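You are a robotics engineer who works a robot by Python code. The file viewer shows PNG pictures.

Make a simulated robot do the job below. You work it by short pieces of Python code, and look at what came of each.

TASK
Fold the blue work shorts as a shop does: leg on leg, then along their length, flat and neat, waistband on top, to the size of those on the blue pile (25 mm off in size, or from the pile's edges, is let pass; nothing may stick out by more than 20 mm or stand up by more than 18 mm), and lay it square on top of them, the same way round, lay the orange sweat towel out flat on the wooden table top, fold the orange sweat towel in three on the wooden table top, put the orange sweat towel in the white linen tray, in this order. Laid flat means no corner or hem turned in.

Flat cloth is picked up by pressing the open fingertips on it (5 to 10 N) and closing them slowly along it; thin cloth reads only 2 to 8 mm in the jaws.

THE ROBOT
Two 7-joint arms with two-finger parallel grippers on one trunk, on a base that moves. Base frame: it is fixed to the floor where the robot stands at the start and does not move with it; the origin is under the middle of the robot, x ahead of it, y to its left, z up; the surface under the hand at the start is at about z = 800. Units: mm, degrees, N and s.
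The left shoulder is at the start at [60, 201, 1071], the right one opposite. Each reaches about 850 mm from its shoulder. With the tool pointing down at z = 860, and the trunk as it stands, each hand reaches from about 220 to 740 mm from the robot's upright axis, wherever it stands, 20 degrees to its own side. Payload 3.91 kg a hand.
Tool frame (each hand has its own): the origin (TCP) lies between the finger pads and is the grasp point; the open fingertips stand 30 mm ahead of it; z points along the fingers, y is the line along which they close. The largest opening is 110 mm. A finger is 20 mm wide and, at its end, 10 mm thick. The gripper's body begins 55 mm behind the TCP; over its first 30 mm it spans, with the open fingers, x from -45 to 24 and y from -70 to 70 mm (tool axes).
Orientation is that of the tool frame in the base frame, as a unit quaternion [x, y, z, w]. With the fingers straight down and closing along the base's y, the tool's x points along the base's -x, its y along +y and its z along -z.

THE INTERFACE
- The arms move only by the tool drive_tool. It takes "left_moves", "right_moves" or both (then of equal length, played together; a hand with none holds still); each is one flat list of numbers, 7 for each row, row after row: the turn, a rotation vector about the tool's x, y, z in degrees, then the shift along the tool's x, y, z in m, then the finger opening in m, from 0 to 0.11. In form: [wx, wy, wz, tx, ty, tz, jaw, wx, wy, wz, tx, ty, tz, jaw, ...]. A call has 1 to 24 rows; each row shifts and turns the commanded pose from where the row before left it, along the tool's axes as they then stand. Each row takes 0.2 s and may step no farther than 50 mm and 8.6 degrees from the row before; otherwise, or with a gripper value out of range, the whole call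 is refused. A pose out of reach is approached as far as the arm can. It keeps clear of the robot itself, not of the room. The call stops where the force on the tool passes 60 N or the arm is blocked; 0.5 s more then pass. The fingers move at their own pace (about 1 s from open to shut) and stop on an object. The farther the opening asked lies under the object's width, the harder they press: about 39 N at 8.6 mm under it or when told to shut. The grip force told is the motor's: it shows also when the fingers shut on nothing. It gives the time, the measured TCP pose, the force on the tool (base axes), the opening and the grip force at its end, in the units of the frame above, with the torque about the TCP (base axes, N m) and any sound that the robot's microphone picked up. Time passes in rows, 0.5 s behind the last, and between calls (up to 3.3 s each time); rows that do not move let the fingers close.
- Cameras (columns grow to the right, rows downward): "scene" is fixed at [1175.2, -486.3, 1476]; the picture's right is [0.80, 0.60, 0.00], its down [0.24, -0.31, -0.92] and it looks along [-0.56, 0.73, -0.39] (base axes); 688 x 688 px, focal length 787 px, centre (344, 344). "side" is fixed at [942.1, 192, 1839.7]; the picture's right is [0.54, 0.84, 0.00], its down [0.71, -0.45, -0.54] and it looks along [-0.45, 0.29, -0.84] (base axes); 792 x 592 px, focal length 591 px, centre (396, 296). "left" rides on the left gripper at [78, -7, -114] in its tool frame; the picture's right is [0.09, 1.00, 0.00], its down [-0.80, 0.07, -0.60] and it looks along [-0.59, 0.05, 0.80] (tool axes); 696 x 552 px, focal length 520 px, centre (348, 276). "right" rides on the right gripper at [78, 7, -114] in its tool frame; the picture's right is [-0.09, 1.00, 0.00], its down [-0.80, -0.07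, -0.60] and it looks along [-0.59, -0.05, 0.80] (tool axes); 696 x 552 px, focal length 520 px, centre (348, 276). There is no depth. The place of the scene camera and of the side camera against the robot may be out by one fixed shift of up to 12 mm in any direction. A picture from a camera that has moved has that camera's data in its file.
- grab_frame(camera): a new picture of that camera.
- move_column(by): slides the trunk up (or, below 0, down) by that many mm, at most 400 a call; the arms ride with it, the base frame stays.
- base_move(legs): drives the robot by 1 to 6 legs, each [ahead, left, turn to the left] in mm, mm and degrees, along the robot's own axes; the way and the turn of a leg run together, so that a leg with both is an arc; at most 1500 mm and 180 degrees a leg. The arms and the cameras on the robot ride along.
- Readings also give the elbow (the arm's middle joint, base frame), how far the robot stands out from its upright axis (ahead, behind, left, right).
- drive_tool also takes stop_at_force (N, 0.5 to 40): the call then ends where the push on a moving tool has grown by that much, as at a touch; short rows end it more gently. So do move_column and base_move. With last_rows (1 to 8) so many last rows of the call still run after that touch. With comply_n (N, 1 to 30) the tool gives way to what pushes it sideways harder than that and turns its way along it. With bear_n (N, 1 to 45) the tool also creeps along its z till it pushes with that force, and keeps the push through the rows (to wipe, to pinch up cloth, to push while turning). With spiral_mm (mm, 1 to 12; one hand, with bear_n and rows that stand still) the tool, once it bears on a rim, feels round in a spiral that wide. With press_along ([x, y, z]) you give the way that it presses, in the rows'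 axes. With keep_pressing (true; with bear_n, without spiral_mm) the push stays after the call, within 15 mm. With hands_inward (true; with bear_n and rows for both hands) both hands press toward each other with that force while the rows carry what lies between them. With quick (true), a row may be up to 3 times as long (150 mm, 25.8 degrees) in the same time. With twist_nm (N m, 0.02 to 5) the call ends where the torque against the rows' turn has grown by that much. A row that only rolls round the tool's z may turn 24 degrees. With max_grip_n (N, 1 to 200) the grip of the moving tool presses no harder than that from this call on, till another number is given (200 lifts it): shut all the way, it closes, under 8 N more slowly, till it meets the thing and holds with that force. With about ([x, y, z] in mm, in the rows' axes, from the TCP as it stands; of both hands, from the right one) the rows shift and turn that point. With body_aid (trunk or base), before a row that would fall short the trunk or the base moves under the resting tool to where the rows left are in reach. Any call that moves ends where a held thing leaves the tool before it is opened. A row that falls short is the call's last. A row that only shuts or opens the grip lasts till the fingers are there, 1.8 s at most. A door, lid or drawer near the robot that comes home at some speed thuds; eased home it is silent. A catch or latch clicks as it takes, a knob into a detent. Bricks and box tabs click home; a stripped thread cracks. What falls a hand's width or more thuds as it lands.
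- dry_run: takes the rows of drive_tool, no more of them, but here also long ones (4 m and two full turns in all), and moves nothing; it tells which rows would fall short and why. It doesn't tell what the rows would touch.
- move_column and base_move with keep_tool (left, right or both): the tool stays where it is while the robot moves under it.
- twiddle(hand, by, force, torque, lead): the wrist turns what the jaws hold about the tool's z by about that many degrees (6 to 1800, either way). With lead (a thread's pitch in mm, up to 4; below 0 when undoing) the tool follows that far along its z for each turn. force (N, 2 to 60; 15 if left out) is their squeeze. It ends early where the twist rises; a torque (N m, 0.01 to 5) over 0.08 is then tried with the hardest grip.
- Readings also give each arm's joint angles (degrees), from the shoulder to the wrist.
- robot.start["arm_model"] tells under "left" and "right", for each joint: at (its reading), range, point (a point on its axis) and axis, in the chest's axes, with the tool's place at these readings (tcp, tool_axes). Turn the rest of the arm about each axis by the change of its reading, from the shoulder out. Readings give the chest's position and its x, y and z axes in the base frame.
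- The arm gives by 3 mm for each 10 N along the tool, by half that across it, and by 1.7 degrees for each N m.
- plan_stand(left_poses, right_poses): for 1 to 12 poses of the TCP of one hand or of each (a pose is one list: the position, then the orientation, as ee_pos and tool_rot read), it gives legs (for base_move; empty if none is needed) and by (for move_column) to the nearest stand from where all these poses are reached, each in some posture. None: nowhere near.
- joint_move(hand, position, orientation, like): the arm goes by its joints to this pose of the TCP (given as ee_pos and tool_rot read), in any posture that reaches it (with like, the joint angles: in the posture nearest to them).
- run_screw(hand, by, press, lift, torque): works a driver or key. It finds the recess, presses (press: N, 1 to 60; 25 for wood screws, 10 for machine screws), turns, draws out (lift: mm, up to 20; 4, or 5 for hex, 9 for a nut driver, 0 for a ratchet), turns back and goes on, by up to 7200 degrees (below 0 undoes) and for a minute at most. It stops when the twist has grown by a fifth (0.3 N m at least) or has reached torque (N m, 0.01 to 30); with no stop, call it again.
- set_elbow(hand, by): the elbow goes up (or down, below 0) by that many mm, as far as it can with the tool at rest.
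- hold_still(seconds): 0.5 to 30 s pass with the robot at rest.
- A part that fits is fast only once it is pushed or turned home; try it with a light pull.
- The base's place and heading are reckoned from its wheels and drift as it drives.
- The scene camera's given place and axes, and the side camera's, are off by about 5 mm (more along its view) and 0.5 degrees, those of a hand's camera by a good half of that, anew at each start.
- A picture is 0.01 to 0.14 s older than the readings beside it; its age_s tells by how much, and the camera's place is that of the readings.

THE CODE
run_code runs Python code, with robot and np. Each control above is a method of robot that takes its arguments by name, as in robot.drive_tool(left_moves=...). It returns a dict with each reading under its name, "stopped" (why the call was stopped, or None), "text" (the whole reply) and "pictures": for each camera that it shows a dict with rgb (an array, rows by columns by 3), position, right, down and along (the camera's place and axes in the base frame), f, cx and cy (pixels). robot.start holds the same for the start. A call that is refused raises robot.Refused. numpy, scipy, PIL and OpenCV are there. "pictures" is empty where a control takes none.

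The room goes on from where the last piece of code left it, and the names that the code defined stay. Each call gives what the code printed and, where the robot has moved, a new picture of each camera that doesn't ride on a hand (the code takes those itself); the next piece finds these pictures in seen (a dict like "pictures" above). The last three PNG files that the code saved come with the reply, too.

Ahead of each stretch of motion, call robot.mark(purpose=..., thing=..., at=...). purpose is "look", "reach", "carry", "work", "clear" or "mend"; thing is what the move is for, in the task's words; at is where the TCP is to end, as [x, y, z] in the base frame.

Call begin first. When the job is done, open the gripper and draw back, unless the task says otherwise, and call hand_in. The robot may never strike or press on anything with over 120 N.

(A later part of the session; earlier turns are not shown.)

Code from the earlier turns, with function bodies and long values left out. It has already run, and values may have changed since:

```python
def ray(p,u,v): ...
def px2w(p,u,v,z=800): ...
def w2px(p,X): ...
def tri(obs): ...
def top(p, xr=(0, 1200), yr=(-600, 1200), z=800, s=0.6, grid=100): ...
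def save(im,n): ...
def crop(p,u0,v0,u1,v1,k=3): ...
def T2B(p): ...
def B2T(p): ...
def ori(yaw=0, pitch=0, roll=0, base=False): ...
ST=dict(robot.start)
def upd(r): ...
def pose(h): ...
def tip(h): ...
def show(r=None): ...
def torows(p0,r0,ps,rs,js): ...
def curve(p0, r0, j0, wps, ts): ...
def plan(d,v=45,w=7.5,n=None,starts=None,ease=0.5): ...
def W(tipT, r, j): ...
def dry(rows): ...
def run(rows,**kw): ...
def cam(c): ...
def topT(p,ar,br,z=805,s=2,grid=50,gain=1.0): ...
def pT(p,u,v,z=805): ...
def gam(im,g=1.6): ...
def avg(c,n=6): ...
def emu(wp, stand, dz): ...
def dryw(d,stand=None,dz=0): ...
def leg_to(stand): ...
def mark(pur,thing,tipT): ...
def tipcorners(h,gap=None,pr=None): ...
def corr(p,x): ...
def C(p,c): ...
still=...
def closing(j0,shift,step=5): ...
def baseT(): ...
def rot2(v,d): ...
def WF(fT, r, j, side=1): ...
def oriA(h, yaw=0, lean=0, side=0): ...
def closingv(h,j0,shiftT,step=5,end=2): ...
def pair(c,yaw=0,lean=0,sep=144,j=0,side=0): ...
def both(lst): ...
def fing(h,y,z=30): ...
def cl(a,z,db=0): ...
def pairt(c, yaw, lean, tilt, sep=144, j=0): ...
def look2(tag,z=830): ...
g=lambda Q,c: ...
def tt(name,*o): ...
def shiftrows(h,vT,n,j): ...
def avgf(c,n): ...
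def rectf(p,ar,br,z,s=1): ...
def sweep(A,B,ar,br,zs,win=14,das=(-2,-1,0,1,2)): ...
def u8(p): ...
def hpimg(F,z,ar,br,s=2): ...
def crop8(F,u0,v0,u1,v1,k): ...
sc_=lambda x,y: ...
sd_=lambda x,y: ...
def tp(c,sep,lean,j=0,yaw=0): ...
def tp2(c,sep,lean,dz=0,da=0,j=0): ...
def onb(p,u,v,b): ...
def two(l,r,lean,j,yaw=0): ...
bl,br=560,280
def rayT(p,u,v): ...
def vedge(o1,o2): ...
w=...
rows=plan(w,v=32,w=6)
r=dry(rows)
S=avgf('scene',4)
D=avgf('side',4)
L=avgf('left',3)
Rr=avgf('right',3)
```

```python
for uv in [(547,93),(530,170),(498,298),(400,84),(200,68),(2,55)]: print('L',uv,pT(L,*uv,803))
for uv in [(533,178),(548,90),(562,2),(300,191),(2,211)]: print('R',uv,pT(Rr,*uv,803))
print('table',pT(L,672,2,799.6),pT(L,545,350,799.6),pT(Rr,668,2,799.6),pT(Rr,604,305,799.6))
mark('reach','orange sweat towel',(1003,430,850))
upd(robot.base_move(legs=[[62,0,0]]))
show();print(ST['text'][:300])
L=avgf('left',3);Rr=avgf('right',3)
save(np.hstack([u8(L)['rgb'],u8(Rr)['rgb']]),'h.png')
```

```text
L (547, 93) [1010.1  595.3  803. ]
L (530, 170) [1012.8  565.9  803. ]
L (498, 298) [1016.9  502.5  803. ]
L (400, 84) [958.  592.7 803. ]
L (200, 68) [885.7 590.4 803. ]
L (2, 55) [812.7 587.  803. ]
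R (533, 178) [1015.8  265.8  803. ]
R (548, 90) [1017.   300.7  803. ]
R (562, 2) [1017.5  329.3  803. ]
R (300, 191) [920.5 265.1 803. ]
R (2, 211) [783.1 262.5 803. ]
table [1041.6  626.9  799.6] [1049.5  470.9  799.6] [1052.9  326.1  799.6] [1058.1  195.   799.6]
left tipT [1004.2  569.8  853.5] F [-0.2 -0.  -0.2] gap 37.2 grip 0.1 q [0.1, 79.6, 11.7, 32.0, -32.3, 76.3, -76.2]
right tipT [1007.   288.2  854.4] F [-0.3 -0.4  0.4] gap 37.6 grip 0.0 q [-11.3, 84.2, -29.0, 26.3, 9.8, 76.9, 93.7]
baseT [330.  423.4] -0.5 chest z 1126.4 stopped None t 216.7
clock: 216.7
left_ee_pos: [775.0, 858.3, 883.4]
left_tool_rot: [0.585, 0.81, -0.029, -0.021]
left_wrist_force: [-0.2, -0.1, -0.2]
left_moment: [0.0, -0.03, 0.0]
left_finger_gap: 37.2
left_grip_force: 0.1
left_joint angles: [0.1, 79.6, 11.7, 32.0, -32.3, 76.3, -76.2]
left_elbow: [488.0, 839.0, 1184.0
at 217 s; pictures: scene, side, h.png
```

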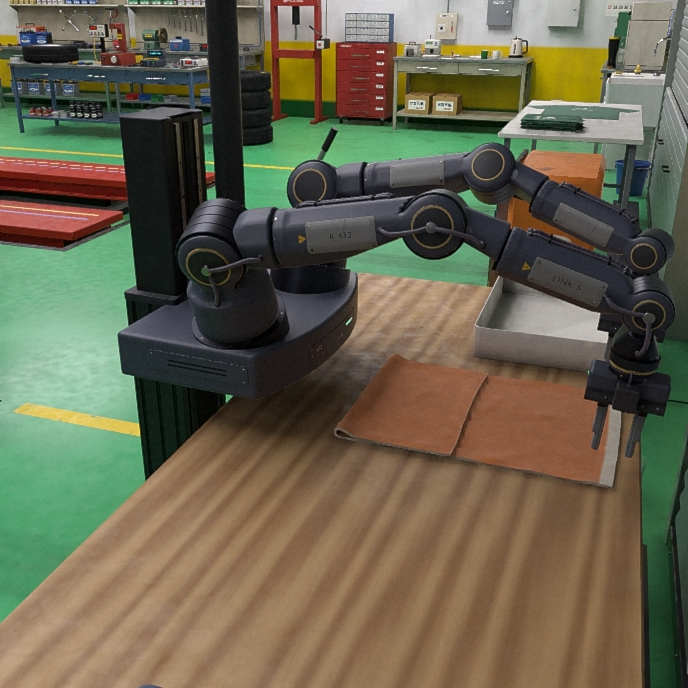

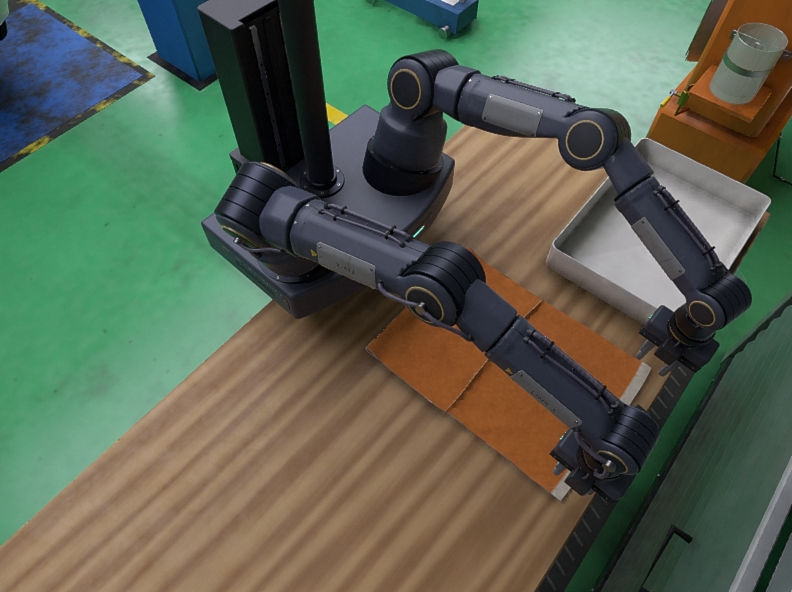

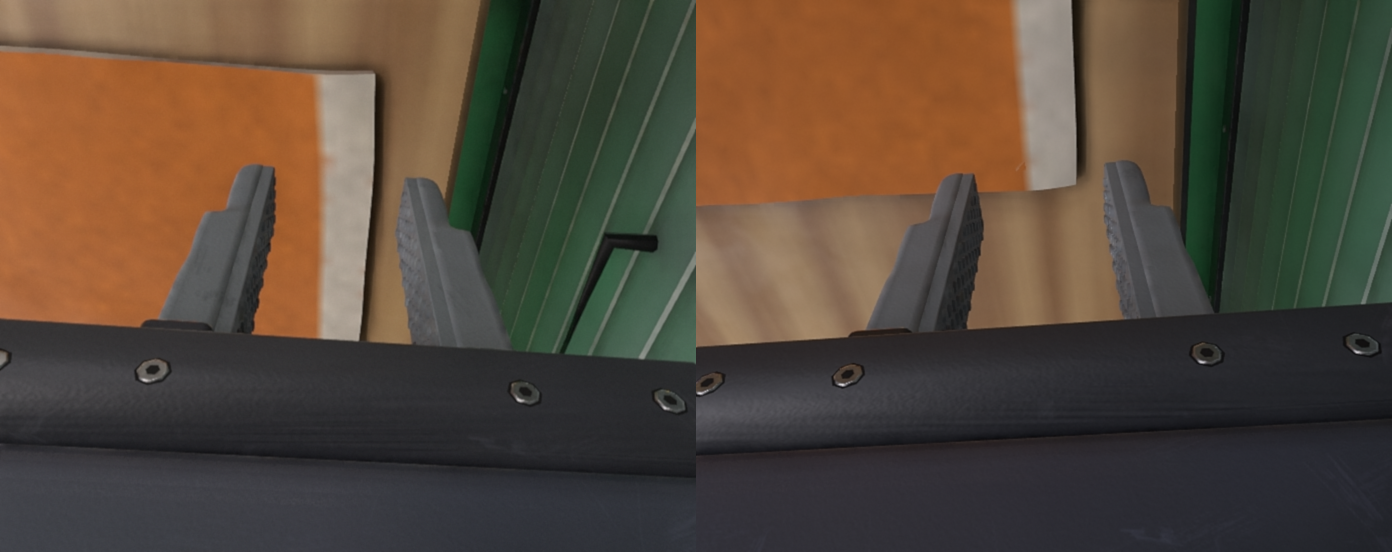

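```python
for uv in [(375,73),(373,170),(360,338),(200,60),(2,48)]: print('L',uv,pT(L,*uv,803))
for uv in [(380,184),(378,90),(376,2),(200,197),(2,207)]: print('R',uv,pT(Rr,*uv,803))
bl2,br2=573,288
dryw(both([two((1002,bl2,809),(1006,br2,809),-5,38),two((1002,bl2,799),(1006,br2,799),-5,38),two((988,bl2,799),(992,br2,799),-5,0),two((972,bl2,860),(976,br2,860),-2,0),two((895,bl2-1,948),(899,br2-1,948),8,0)]))
```

```text
L (375, 73) [1010.7  594.7  803. ]
L (373, 170) [1014.4  557.9  803. ]
L (360, 338) [1018.6  467.7  803. ]
L (200, 60) [948.2 592.4 803. ]
L (2, 48) [875.9 588.8 803. ]
R (380, 184) [1015.2  265.5  803. ]
R (378, 90) [1016.5  303.7  803. ]
R (376, 2) [1017.4  332.7  803. ]
R (200, 197) [937.9 263.7 803. ]
R (2, 207) [845.8 263.5 803. ]
every row is in reach
at 217 s; pictures: scene, side
```

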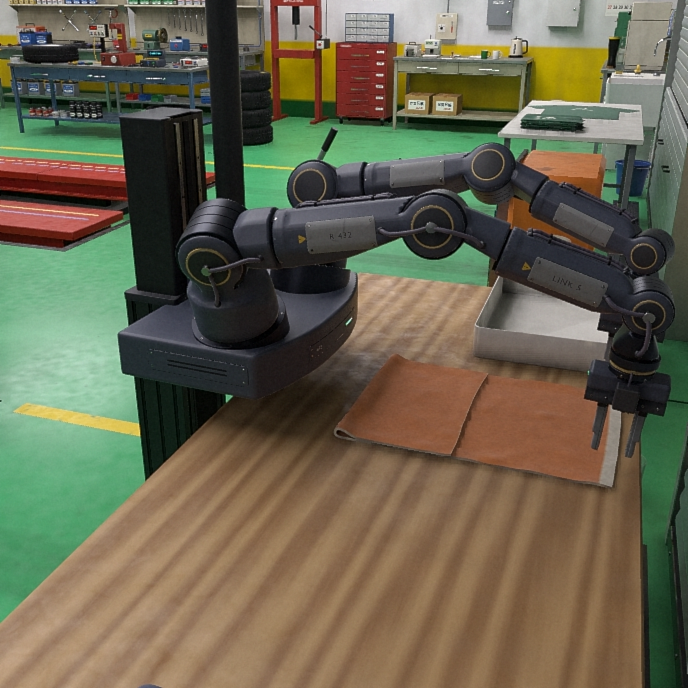

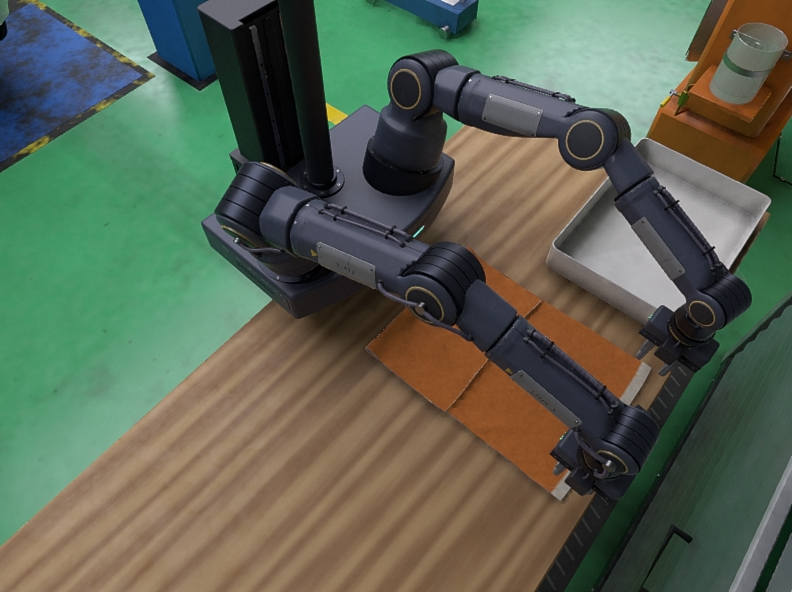

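```python
mark('reach','orange sweat towel',(990,430,802))
run(plan(both([two((1003,bl2,809),(1006,br2,809),-5,38)]),v=16,w=4))
r=run({h:still(0.038,6) for h in ('left','right')},bear_n=6.5)
show()
r=run({h:closingv(h,38,[-14,0,0],step=5) for h in ('left','right')},bear_n=6.5)
show()
L=avgf('left',2);Rr=avgf('right',2)
save(np.hstack([u8(L)['rgb'],u8(Rr)['rgb']]),'h.png')
```

```text
left tipT [1001.4  573.   802.2] F [-1.1 -0.5  7.4] gap 37.0 grip 0.0 q [1.6, 85.9, 11.0, 27.9, -32.3, 74.0, -77.6]
right tipT [1005.7  288.7  802.4] F [-1.3  0.3  7.3] gap 37.6 grip 0.2 q [-7.9, 92.2, -28.8, 18.1, 9.6, 77.2, 94.4]
baseT [329.9 423.3] -0.5 chest z 1126.7 stopped None t 219.8
left tipT [987.1 573.  803.1] F [-0.6  0.2  7.8] gap 4.0 grip 38.8 q [2.1, 82.2, 10.6, 35.9, -32.4, 70.7, -75.1]
right tipT [991.7 288.3 803.1] F [-0.7  0.5  6.3] gap 4.2 grip 8.8 q [-10.5, 87.2, -28.5, 30.1, 9.8, 71.0, 93.5]
baseT [330.  423.4] -0.5 chest z 1126.6 stopped None t 227.0
at 227 s; pictures: scene, side, h.png
```

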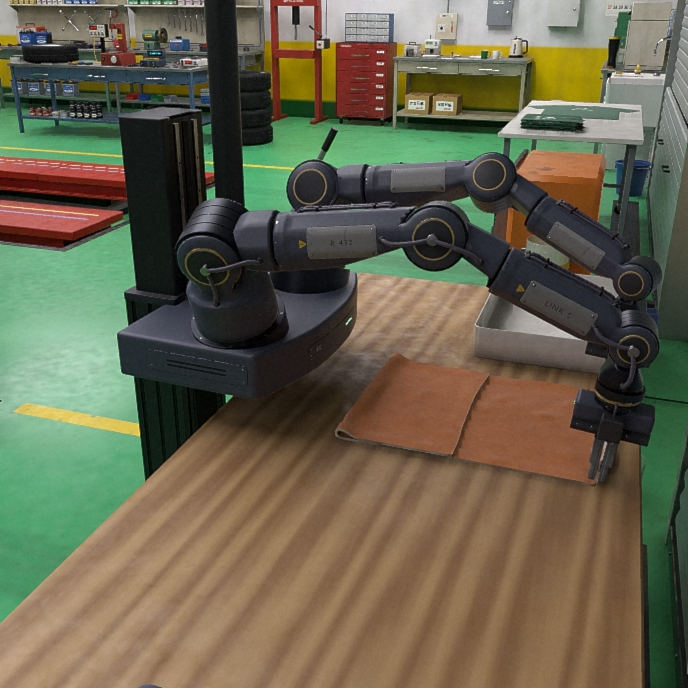

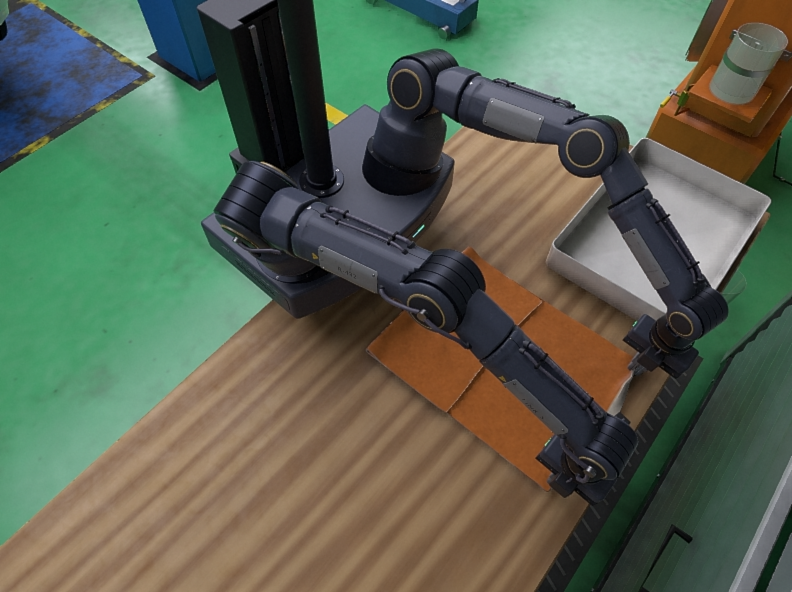

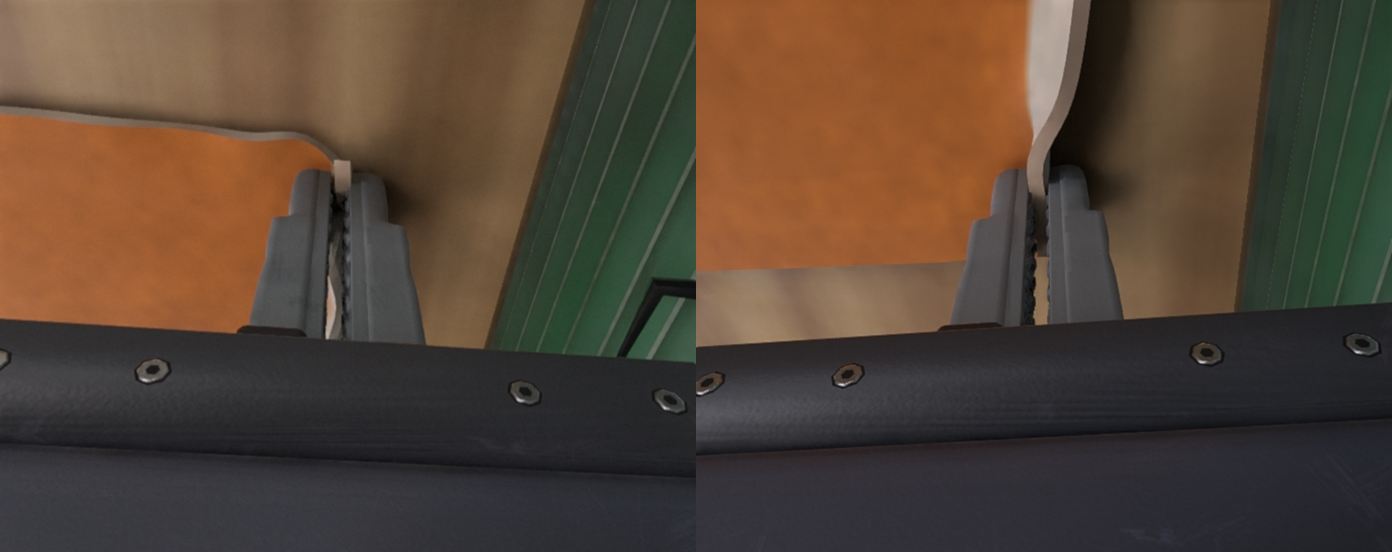

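```python
for st in [(190,424,0),(160,424,0)]:
    print(st)
    dryw(both([two((740,570,950),(744,286,950),10,0),two((650,567,895),(654,283,895),22,0),two((605,565,845),(609,281,845),33,0),two((590,565,828),(594,281,828),38,0),two((555,565,860),(559,281,860),35,24),two((580,540,860),(584,300,860),3,60),two((580,540,800),(584,300,800),3,60)]),stand=st)
```

```text
(190, 424, 0)
every row is in reach
(160, 424, 0)
every row is in reach
at 227 s; pictures: scene, side
```

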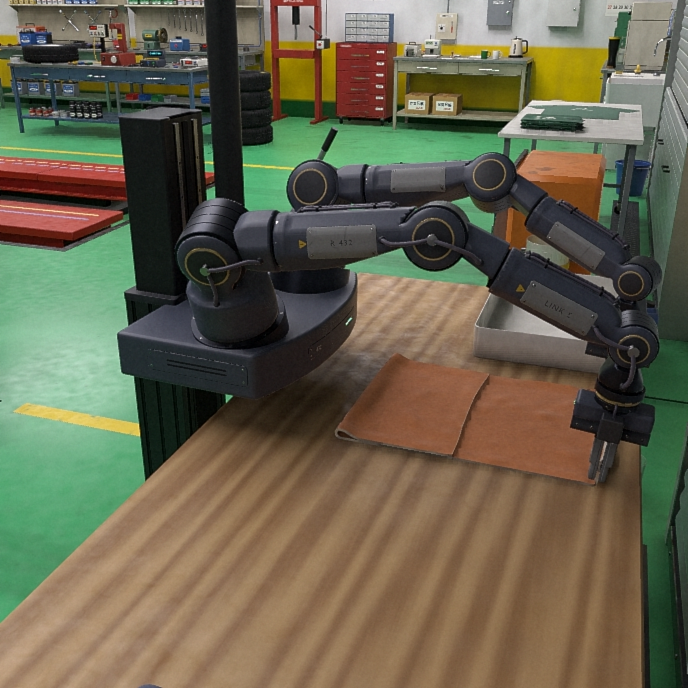

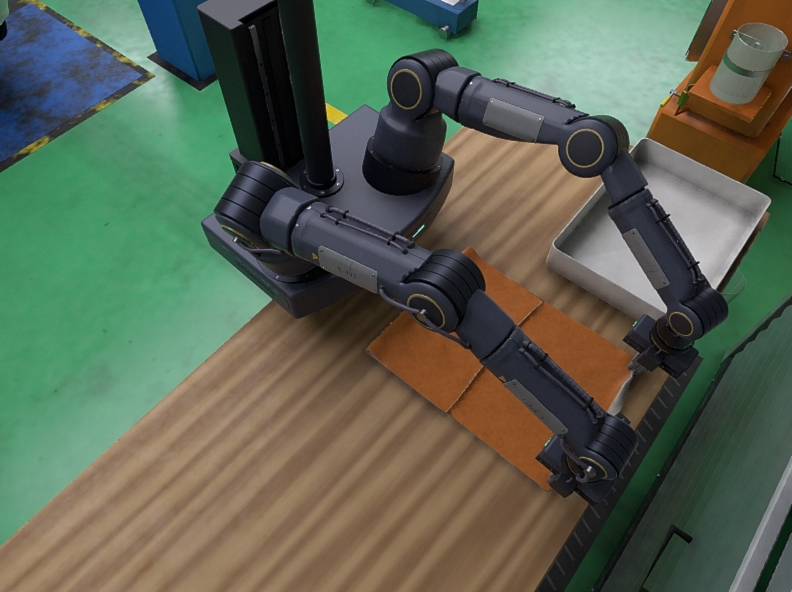

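```python
mark('work','orange sweat towel',(600,422,830))
w=both([two((971,572.5,860),(975,288,860),-2,0),two((932,571.5,918),(936,287,918),2,0),two((880,570.5,953),(884,286,953),8,0)])
rows=plan(w,v=28,w=5);r=dry(rows)
if 'every row' in r['text']:
    run(rows);show()
    if min(ST['left_finger_gap'],ST['right_finger_gap'])>1.5 and not ST['stopped']:
        upd(robot.base_move(legs=[[-150,-4,0]]));show()
        w=both([two((660,565.5,905),(664,281,905),20,0),two((612,564.5,850),(616,280,850),32,0)])
        rows=plan(w,v=25,w=5);r=dry(rows)
        if 'every row' in r['text']:
            run(rows);show()
S=avgf('scene',4);D=avgf('side',4)
L=avgf('left',3);Rr=avgf('right',3)
save(np.hstack([u8(L)['rgb'],u8(Rr)['rgb']]),'h.png')
save(topT(u8(D),(450,900),(150,700),z=812,s=1.8),'d.png')
save(crop8(S,280,300,560,500,3.6),'s.png')
```

```text
8 rows: every row is in reach
left tipT [878.9 571.4 949.6] F [-0.3 -0.1 -0.7] gap 3.7 grip 38.6 q [-2.6, 42.3, 8.1, 91.2, -37.0, 47.7, -56.6]
right tipT [883.7 286.3 950.4] F [-0.8  0.1 -0.7] gap 3.5 grip 7.4 q [-32.6, 49.3, -33.9, 88.2, 5.8, 43.1, 93.9]
baseT [330.  423.4] -0.5 chest z 1126.5 stopped None t 229.2
left tipT [728.2 572.6 949.9] F [-0.5 -0.2 -0.5] gap 3.7 grip 38.6 q [-2.6, 42.3, 8.1, 91.2, -37.1, 47.6, -56.6]
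right tipT [734.1 287.7 950.8] F [-0.8  0.1  0.2] gap 3.5 grip 6.6 q [-32.6, 49.3, -33.9, 88.2, 5.8, 43.1, 93.9]
baseT [181.4 425. ] -0.4 chest z 1126.5 stopped None t 231.2
8 rows: every row is in reach
left tipT [612.7 564.6 849. ] F [-0.1  0.1 -0.3] gap 3.5 grip 38.7 q [-54.4, 71.6, -52.4, 133.0, -25.3, -34.7, -32.0]
right tipT [617.4 279.3 850.1] F [-1.9  0.5 -1. ] gap 3.5 grip 6.4 q [-33.5, 55.1, -28.9, 131.7, 8.0, -29.1, 97.1]
baseT [181.5 424.9] -0.4 chest z 1126.5 stopped None t 234.7
at 235 s; pictures: scene, side, h.png, d.png, s.png
```

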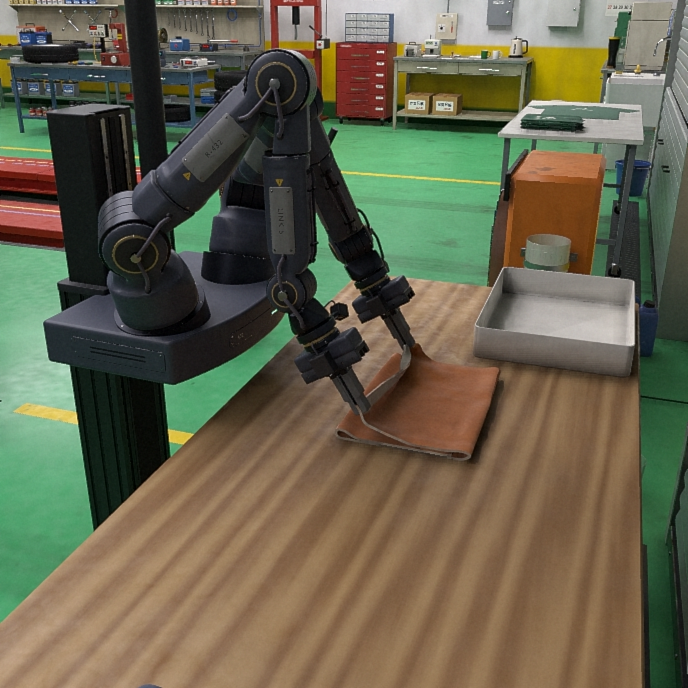

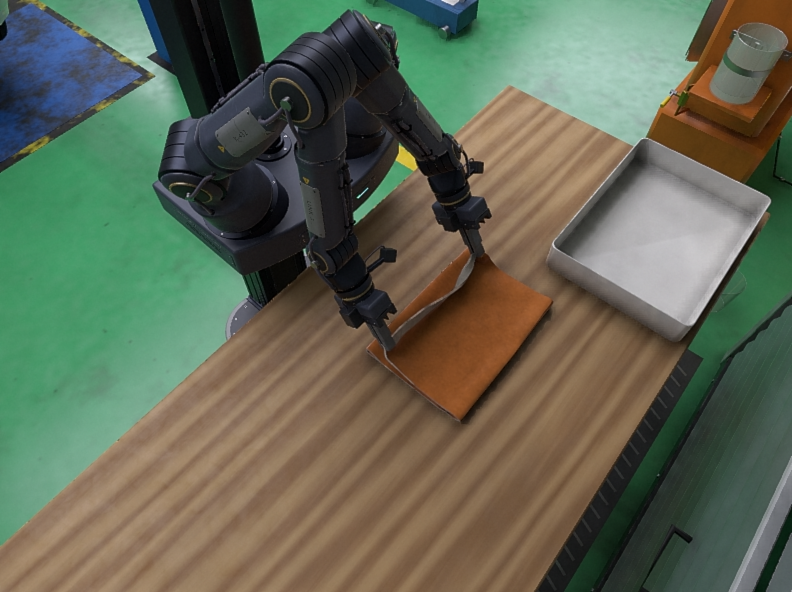

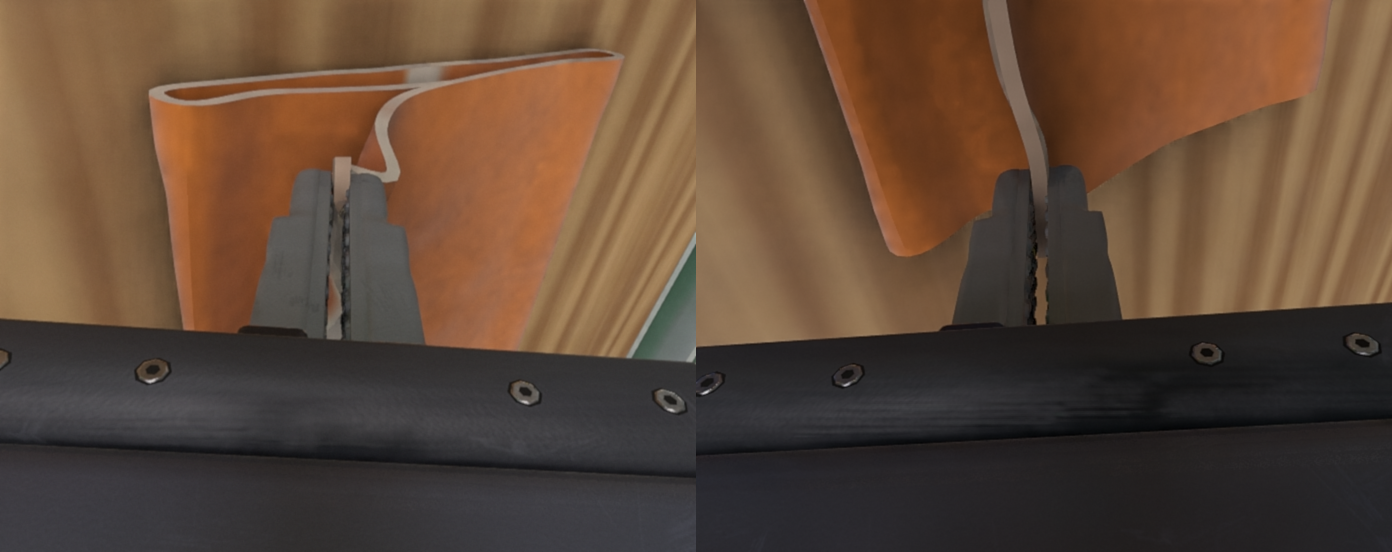

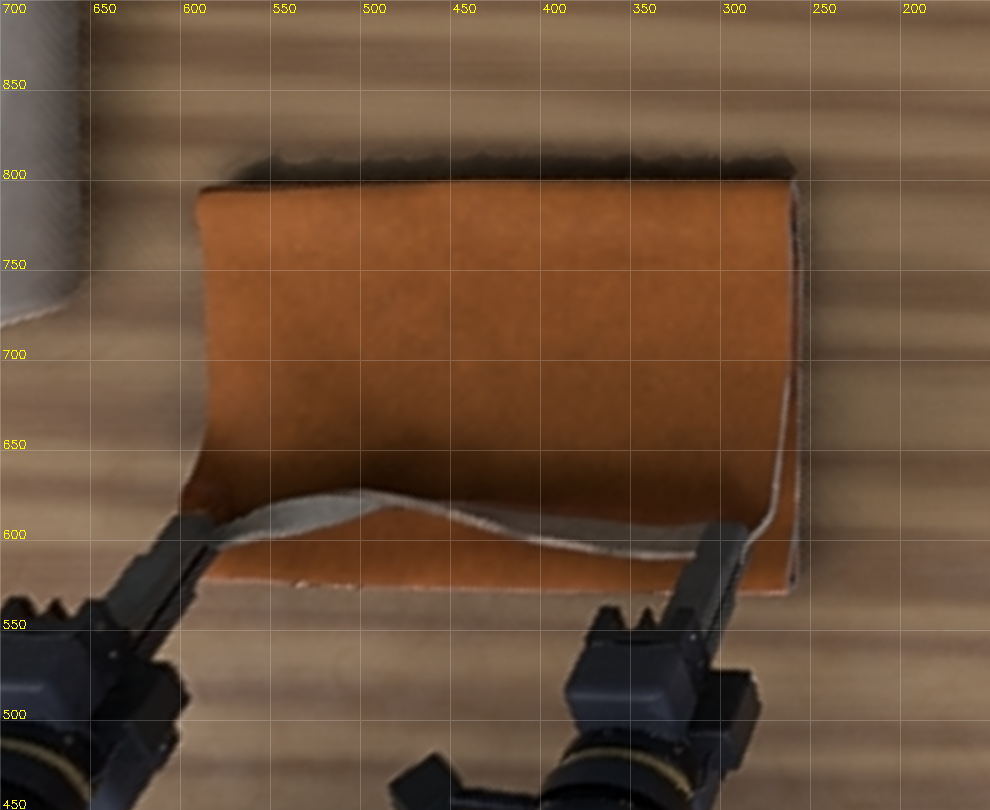

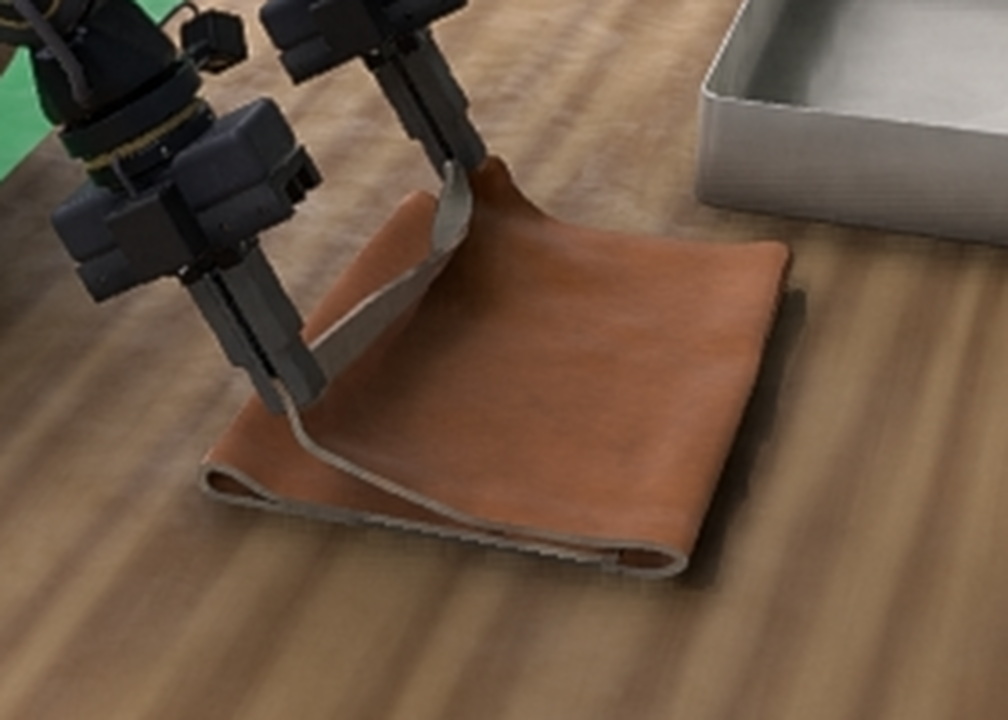

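```python
save(crop8(L,130,30,640,260,2.6),'a.png')
save(np.hstack([crop8(D,440,225,520,315,7),crop8(S,385,325,445,385,10.5)]),'b.png')
for uv in [(165,88),(300,77),(425,69),(585,52)]: print('L bottom',uv,pT(L,*uv,803))
print('L fold1',pT(L,149,97,810),pT(L,181,325,810),' fold2',pT(L,623,56,810),pT(L,520,345,812))
for uv in [(230,96),(330,88),(400,86)]: print('L mid',uv,pT(L,*uv,807))
for uv in [(470,76),(540,64),(590,58)]: print('L top',uv,pT(L,*uv,811))
print('R fold1',pT(Rr,192,245,810),pT(Rr,108,2,810),'R fold2',pT(Rr,619,90,812),pT(Rr,633,2,812))
for uv in [(262,228),(285,215)]: print('R low',uv,pT(Rr,*uv,805))
for uv in [(480,140),(540,118),(590,100)]: print('R top',uv,pT(Rr,*uv,811))
for uv in [(440,83),(405,92),(385,115),(385,145),(395,177),(375,175),(352,168)]: print(uv,onb(L,*uv,582))
```

```text
L bottom (165, 88) [576.5 587.1 803. ]
L bottom (300, 77) [622.6 587.1 803. ]
L bottom (425, 69) [678.5 586.4 803. ]
L bottom (585, 52) [778.7 588.3 803. ]
L fold1 [569.8 587.1 810. ] [570.6 498.6 810. ]  fold2 [800.3 587.2 810. ] [808.2 386.1 812. ]
L mid (230, 96) [595.5 584.3 807. ]
L mid (330, 88) [632.6 583.8 807. ]
L mid (400, 86) [663.9 582.1 807. ]
L top (470, 76) [696.  584.8 811. ]
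L top (540, 64) [737.3 587.2 811. ]
L top (590, 58) [772.1 587.9 811. ]
R fold1 [574.7 258.1 810. ] [572.8 336.3 810. ] R fold2 [808.8 258.3 812. ] [804.6 300.6 812. ]
R low (262, 228) [603.1 251.6 805. ]
R low (285, 215) [613.6 253.5 805. ]
R top (480, 140) [711.5 258.3 811. ]
R top (540, 118) [750.5 258.3 811. ]
R top (590, 100) [787.1 258.1 811. ]
(440, 83) [683.5 582.  807.7]
(405, 92) [661.5 582.  813.4]
(385, 115) [639.3 582.  831.7]
(385, 145) [624.4 582.  852.6]
(395, 177) [614.6 582.  870.9]
(375, 175) [610.3 582.  868.1]
(352, 168) [606.8 582.  862.3]
at 235 s; pictures: a.png, b.png
```

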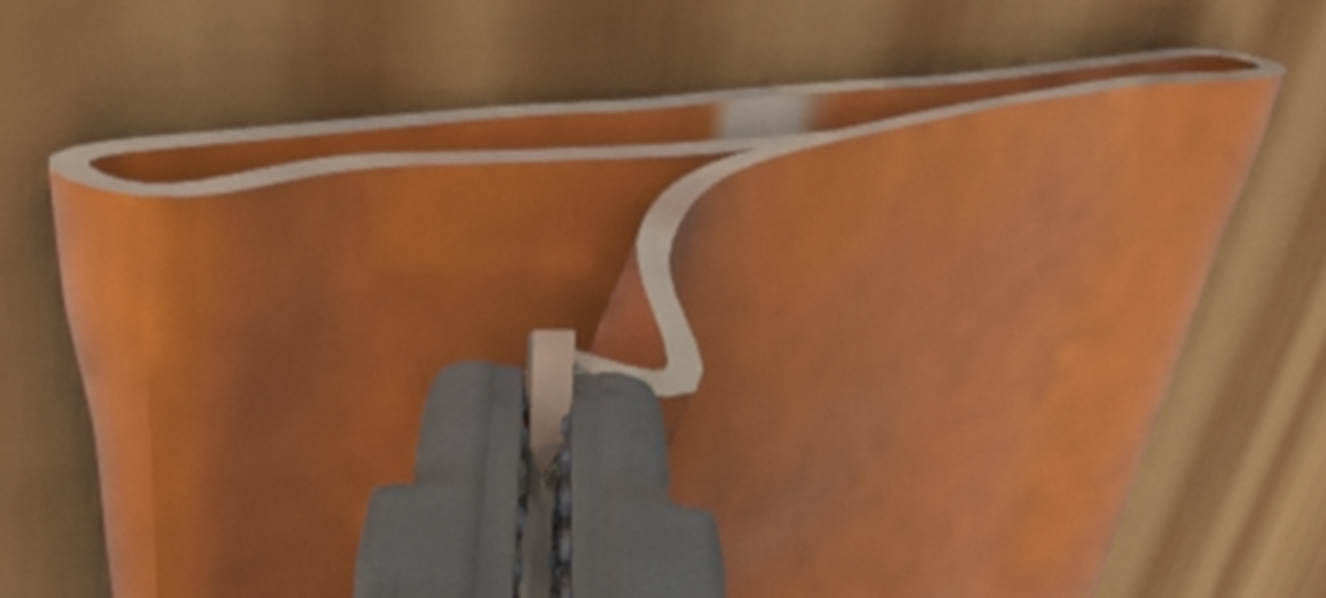

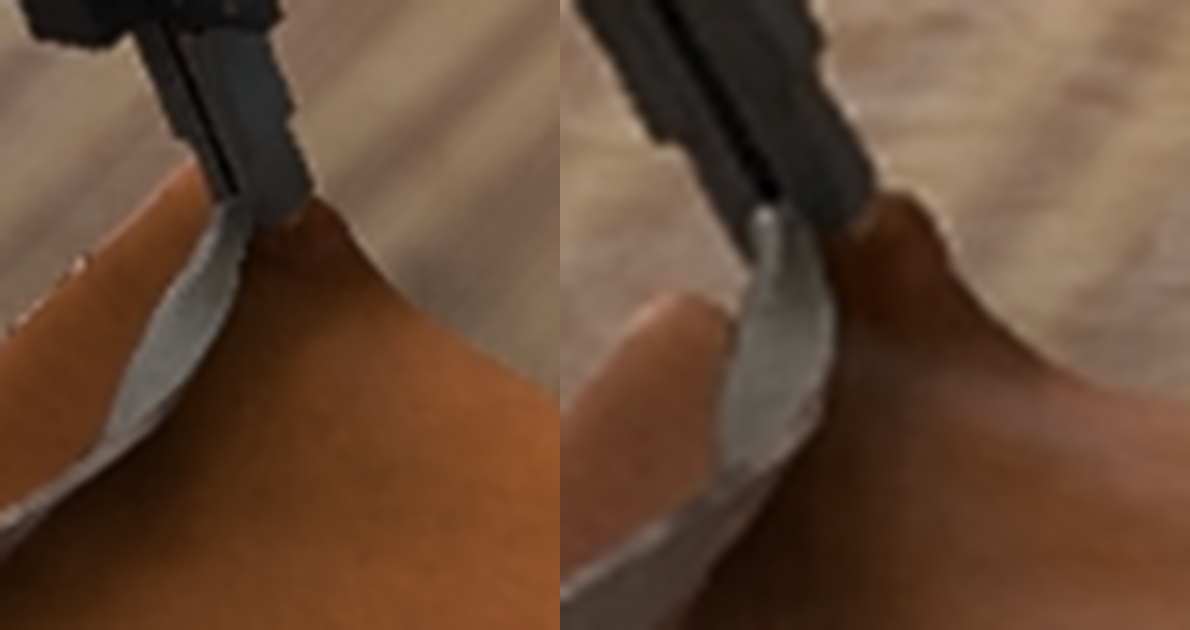

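```python
mark('work','orange sweat towel',(596,423,832))
w=both([two((599,568,832),(592,279,832),38,0)])
rows=plan(w,v=10,w=4);r=dry(rows)
if 'every row' in r['text']:
    run(rows);show()
S=avgf('scene',4);D=avgf('side',4)
L=avgf('left',3);Rr=avgf('right',3)
save(np.hstack([u8(L)['rgb'],u8(Rr)['rgb']]),'h.png')
save(topT(u8(D),(450,900),(150,700),z=812,s=1.8),'d.png')
save(crop8(S,280,300,560,500,3.6),'s.png')
```

```text
4 rows: every row is in reach
left tipT [599.5 567.9 832.5] F [0.  0.1 0. ] gap 3.5 grip 39.2 q [-45.9, 72.3, -40.8, 136.6, -1.8, -46.2, -56.0]
right tipT [591.6 280.3 831.3] F [-1.8  0.9 -0.5] gap 3.5 grip 6.6 q [-33.5, 64.4, -26.6, 137.0, 10.5, -47.9, 101.1]
baseT [181.5 424.9] -0.4 chest z 1127.0 stopped None t 237.2
at 237 s; pictures: scene, side, h.png, d.png, s.png
```

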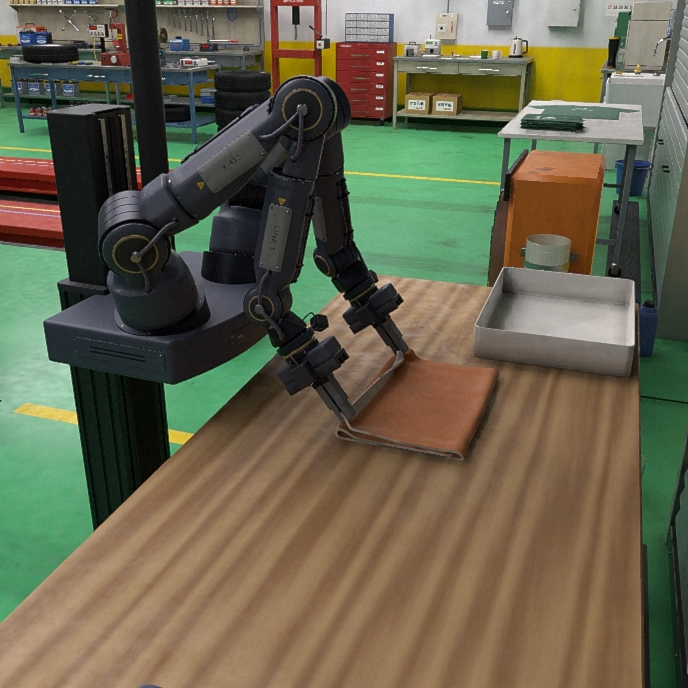

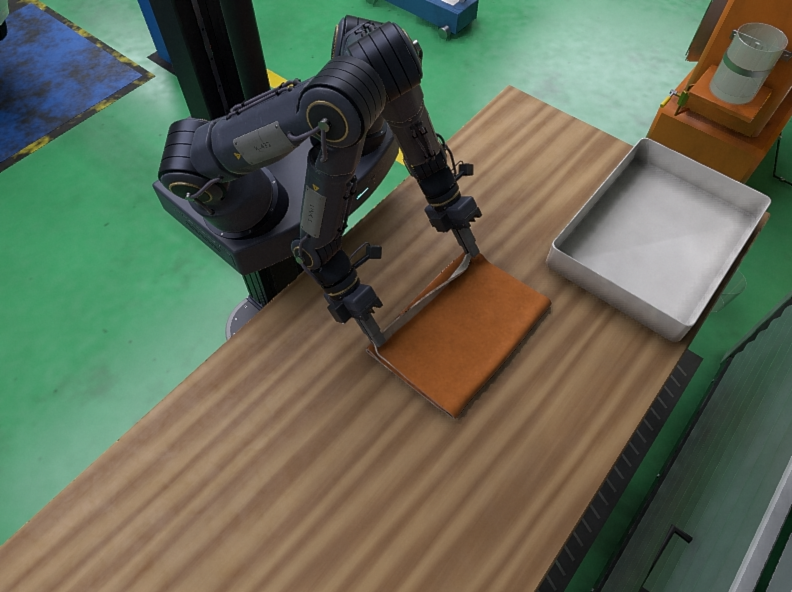

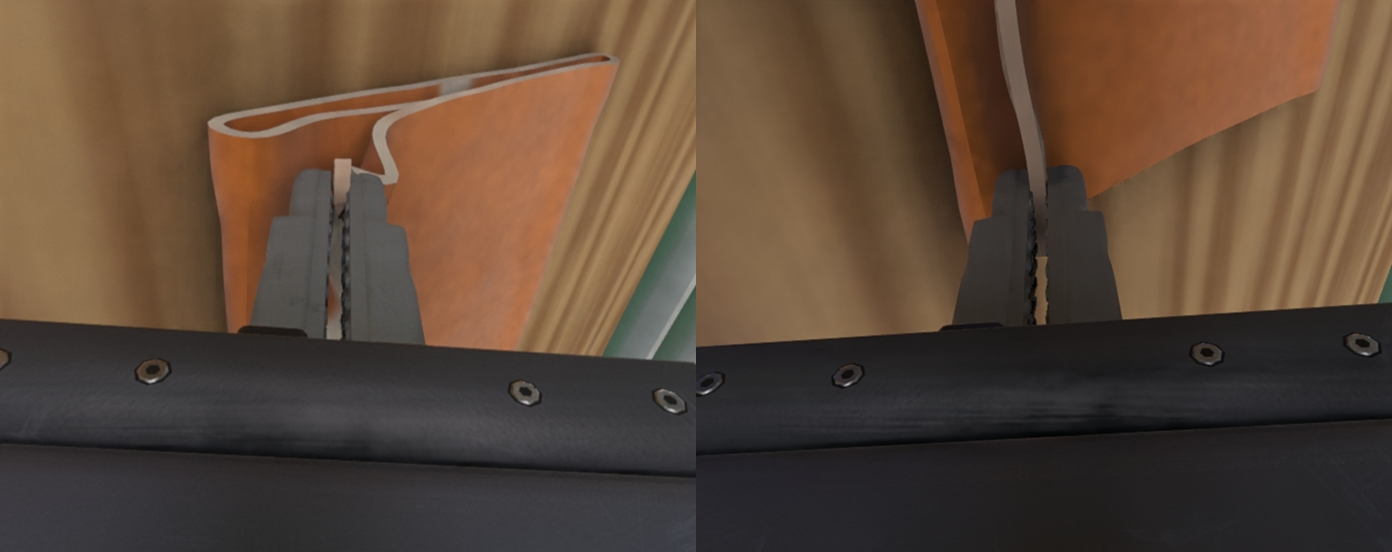

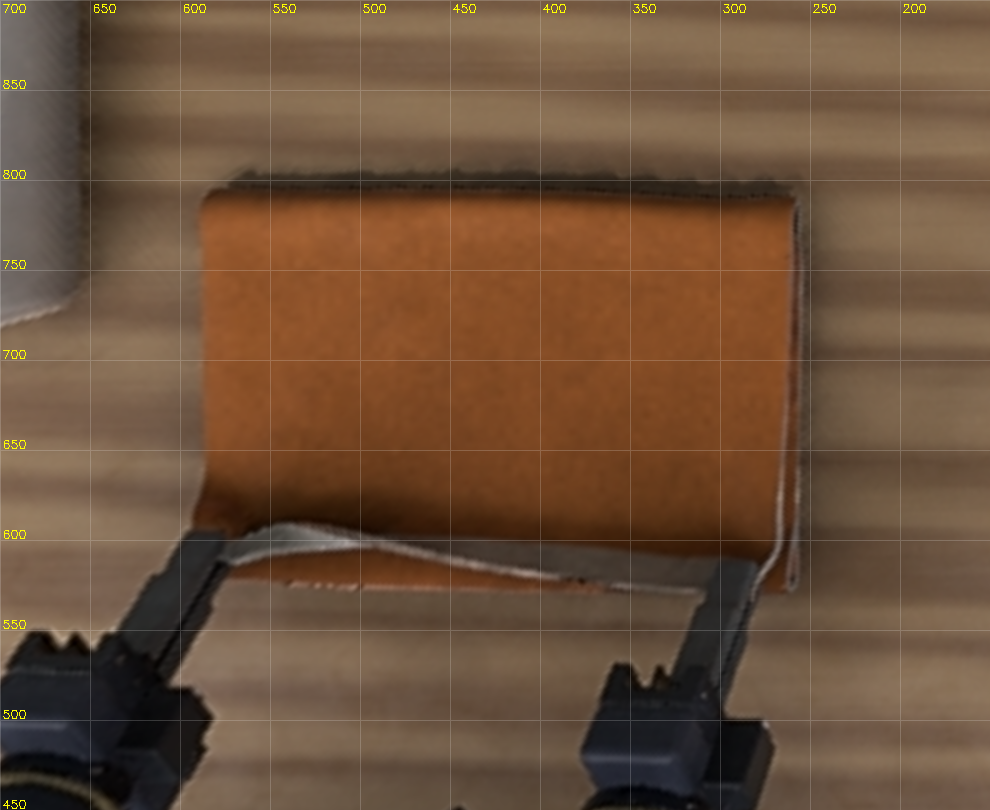

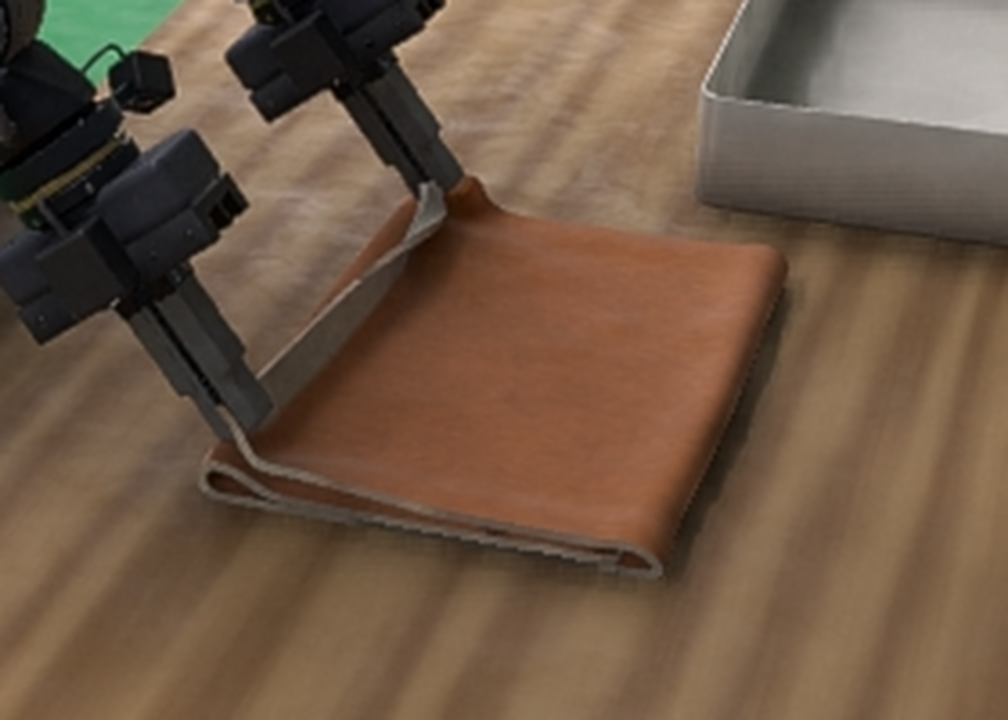

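```python
mark('clear','orange sweat towel',(565,423,885))
run({h:[0,0,0,0,0,0,0.012,0,0,0,0,0,0,0.022] for h in ('left','right')})
w=both([two((568,568,852),(561,280,852),35,26),two((556,562,872),(553,286,872),22,42),two((578,556,885),(578,290,885),9,56)])
rows=plan(w,v=20,w=5);r=dry(rows)
if 'every row' in r['text']:
    run(rows);show()
upd(robot.hold_still(seconds=1.5))
S=avgf('scene',4);D=avgf('side',4)
L=avgf('left',3);Rr=avgf('right',3)
save(np.hstack([u8(L)['rgb'],u8(Rr)['rgb']]),'h.png')
save(topT(u8(D),(450,900),(150,700),z=812,s=1.8),'d.png')
save(crop8(S,280,300,560,500,3.6),'s.png')
```

```text
8 rows: every row is in reach
left tipT [578.6 556.1 885.2] F [-0.3  0.1 -0.6] gap 56.5 grip 0.0 q [-33.2, 41.1, -26.4, 124.9, -19.6, 13.0, -58.7]
right tipT [578.1 289.7 884.9] F [-0.9 -0.3 -0.5] gap 56.5 grip 0.0 q [-41.5, 44.9, -35.5, 123.9, 12.4, 13.7, 91.4]
baseT [181.5 424.9] -0.4 chest z 1127.0 stopped None t 240.9
at 242 s; pictures: scene, side, h.png, d.png, s.png
```

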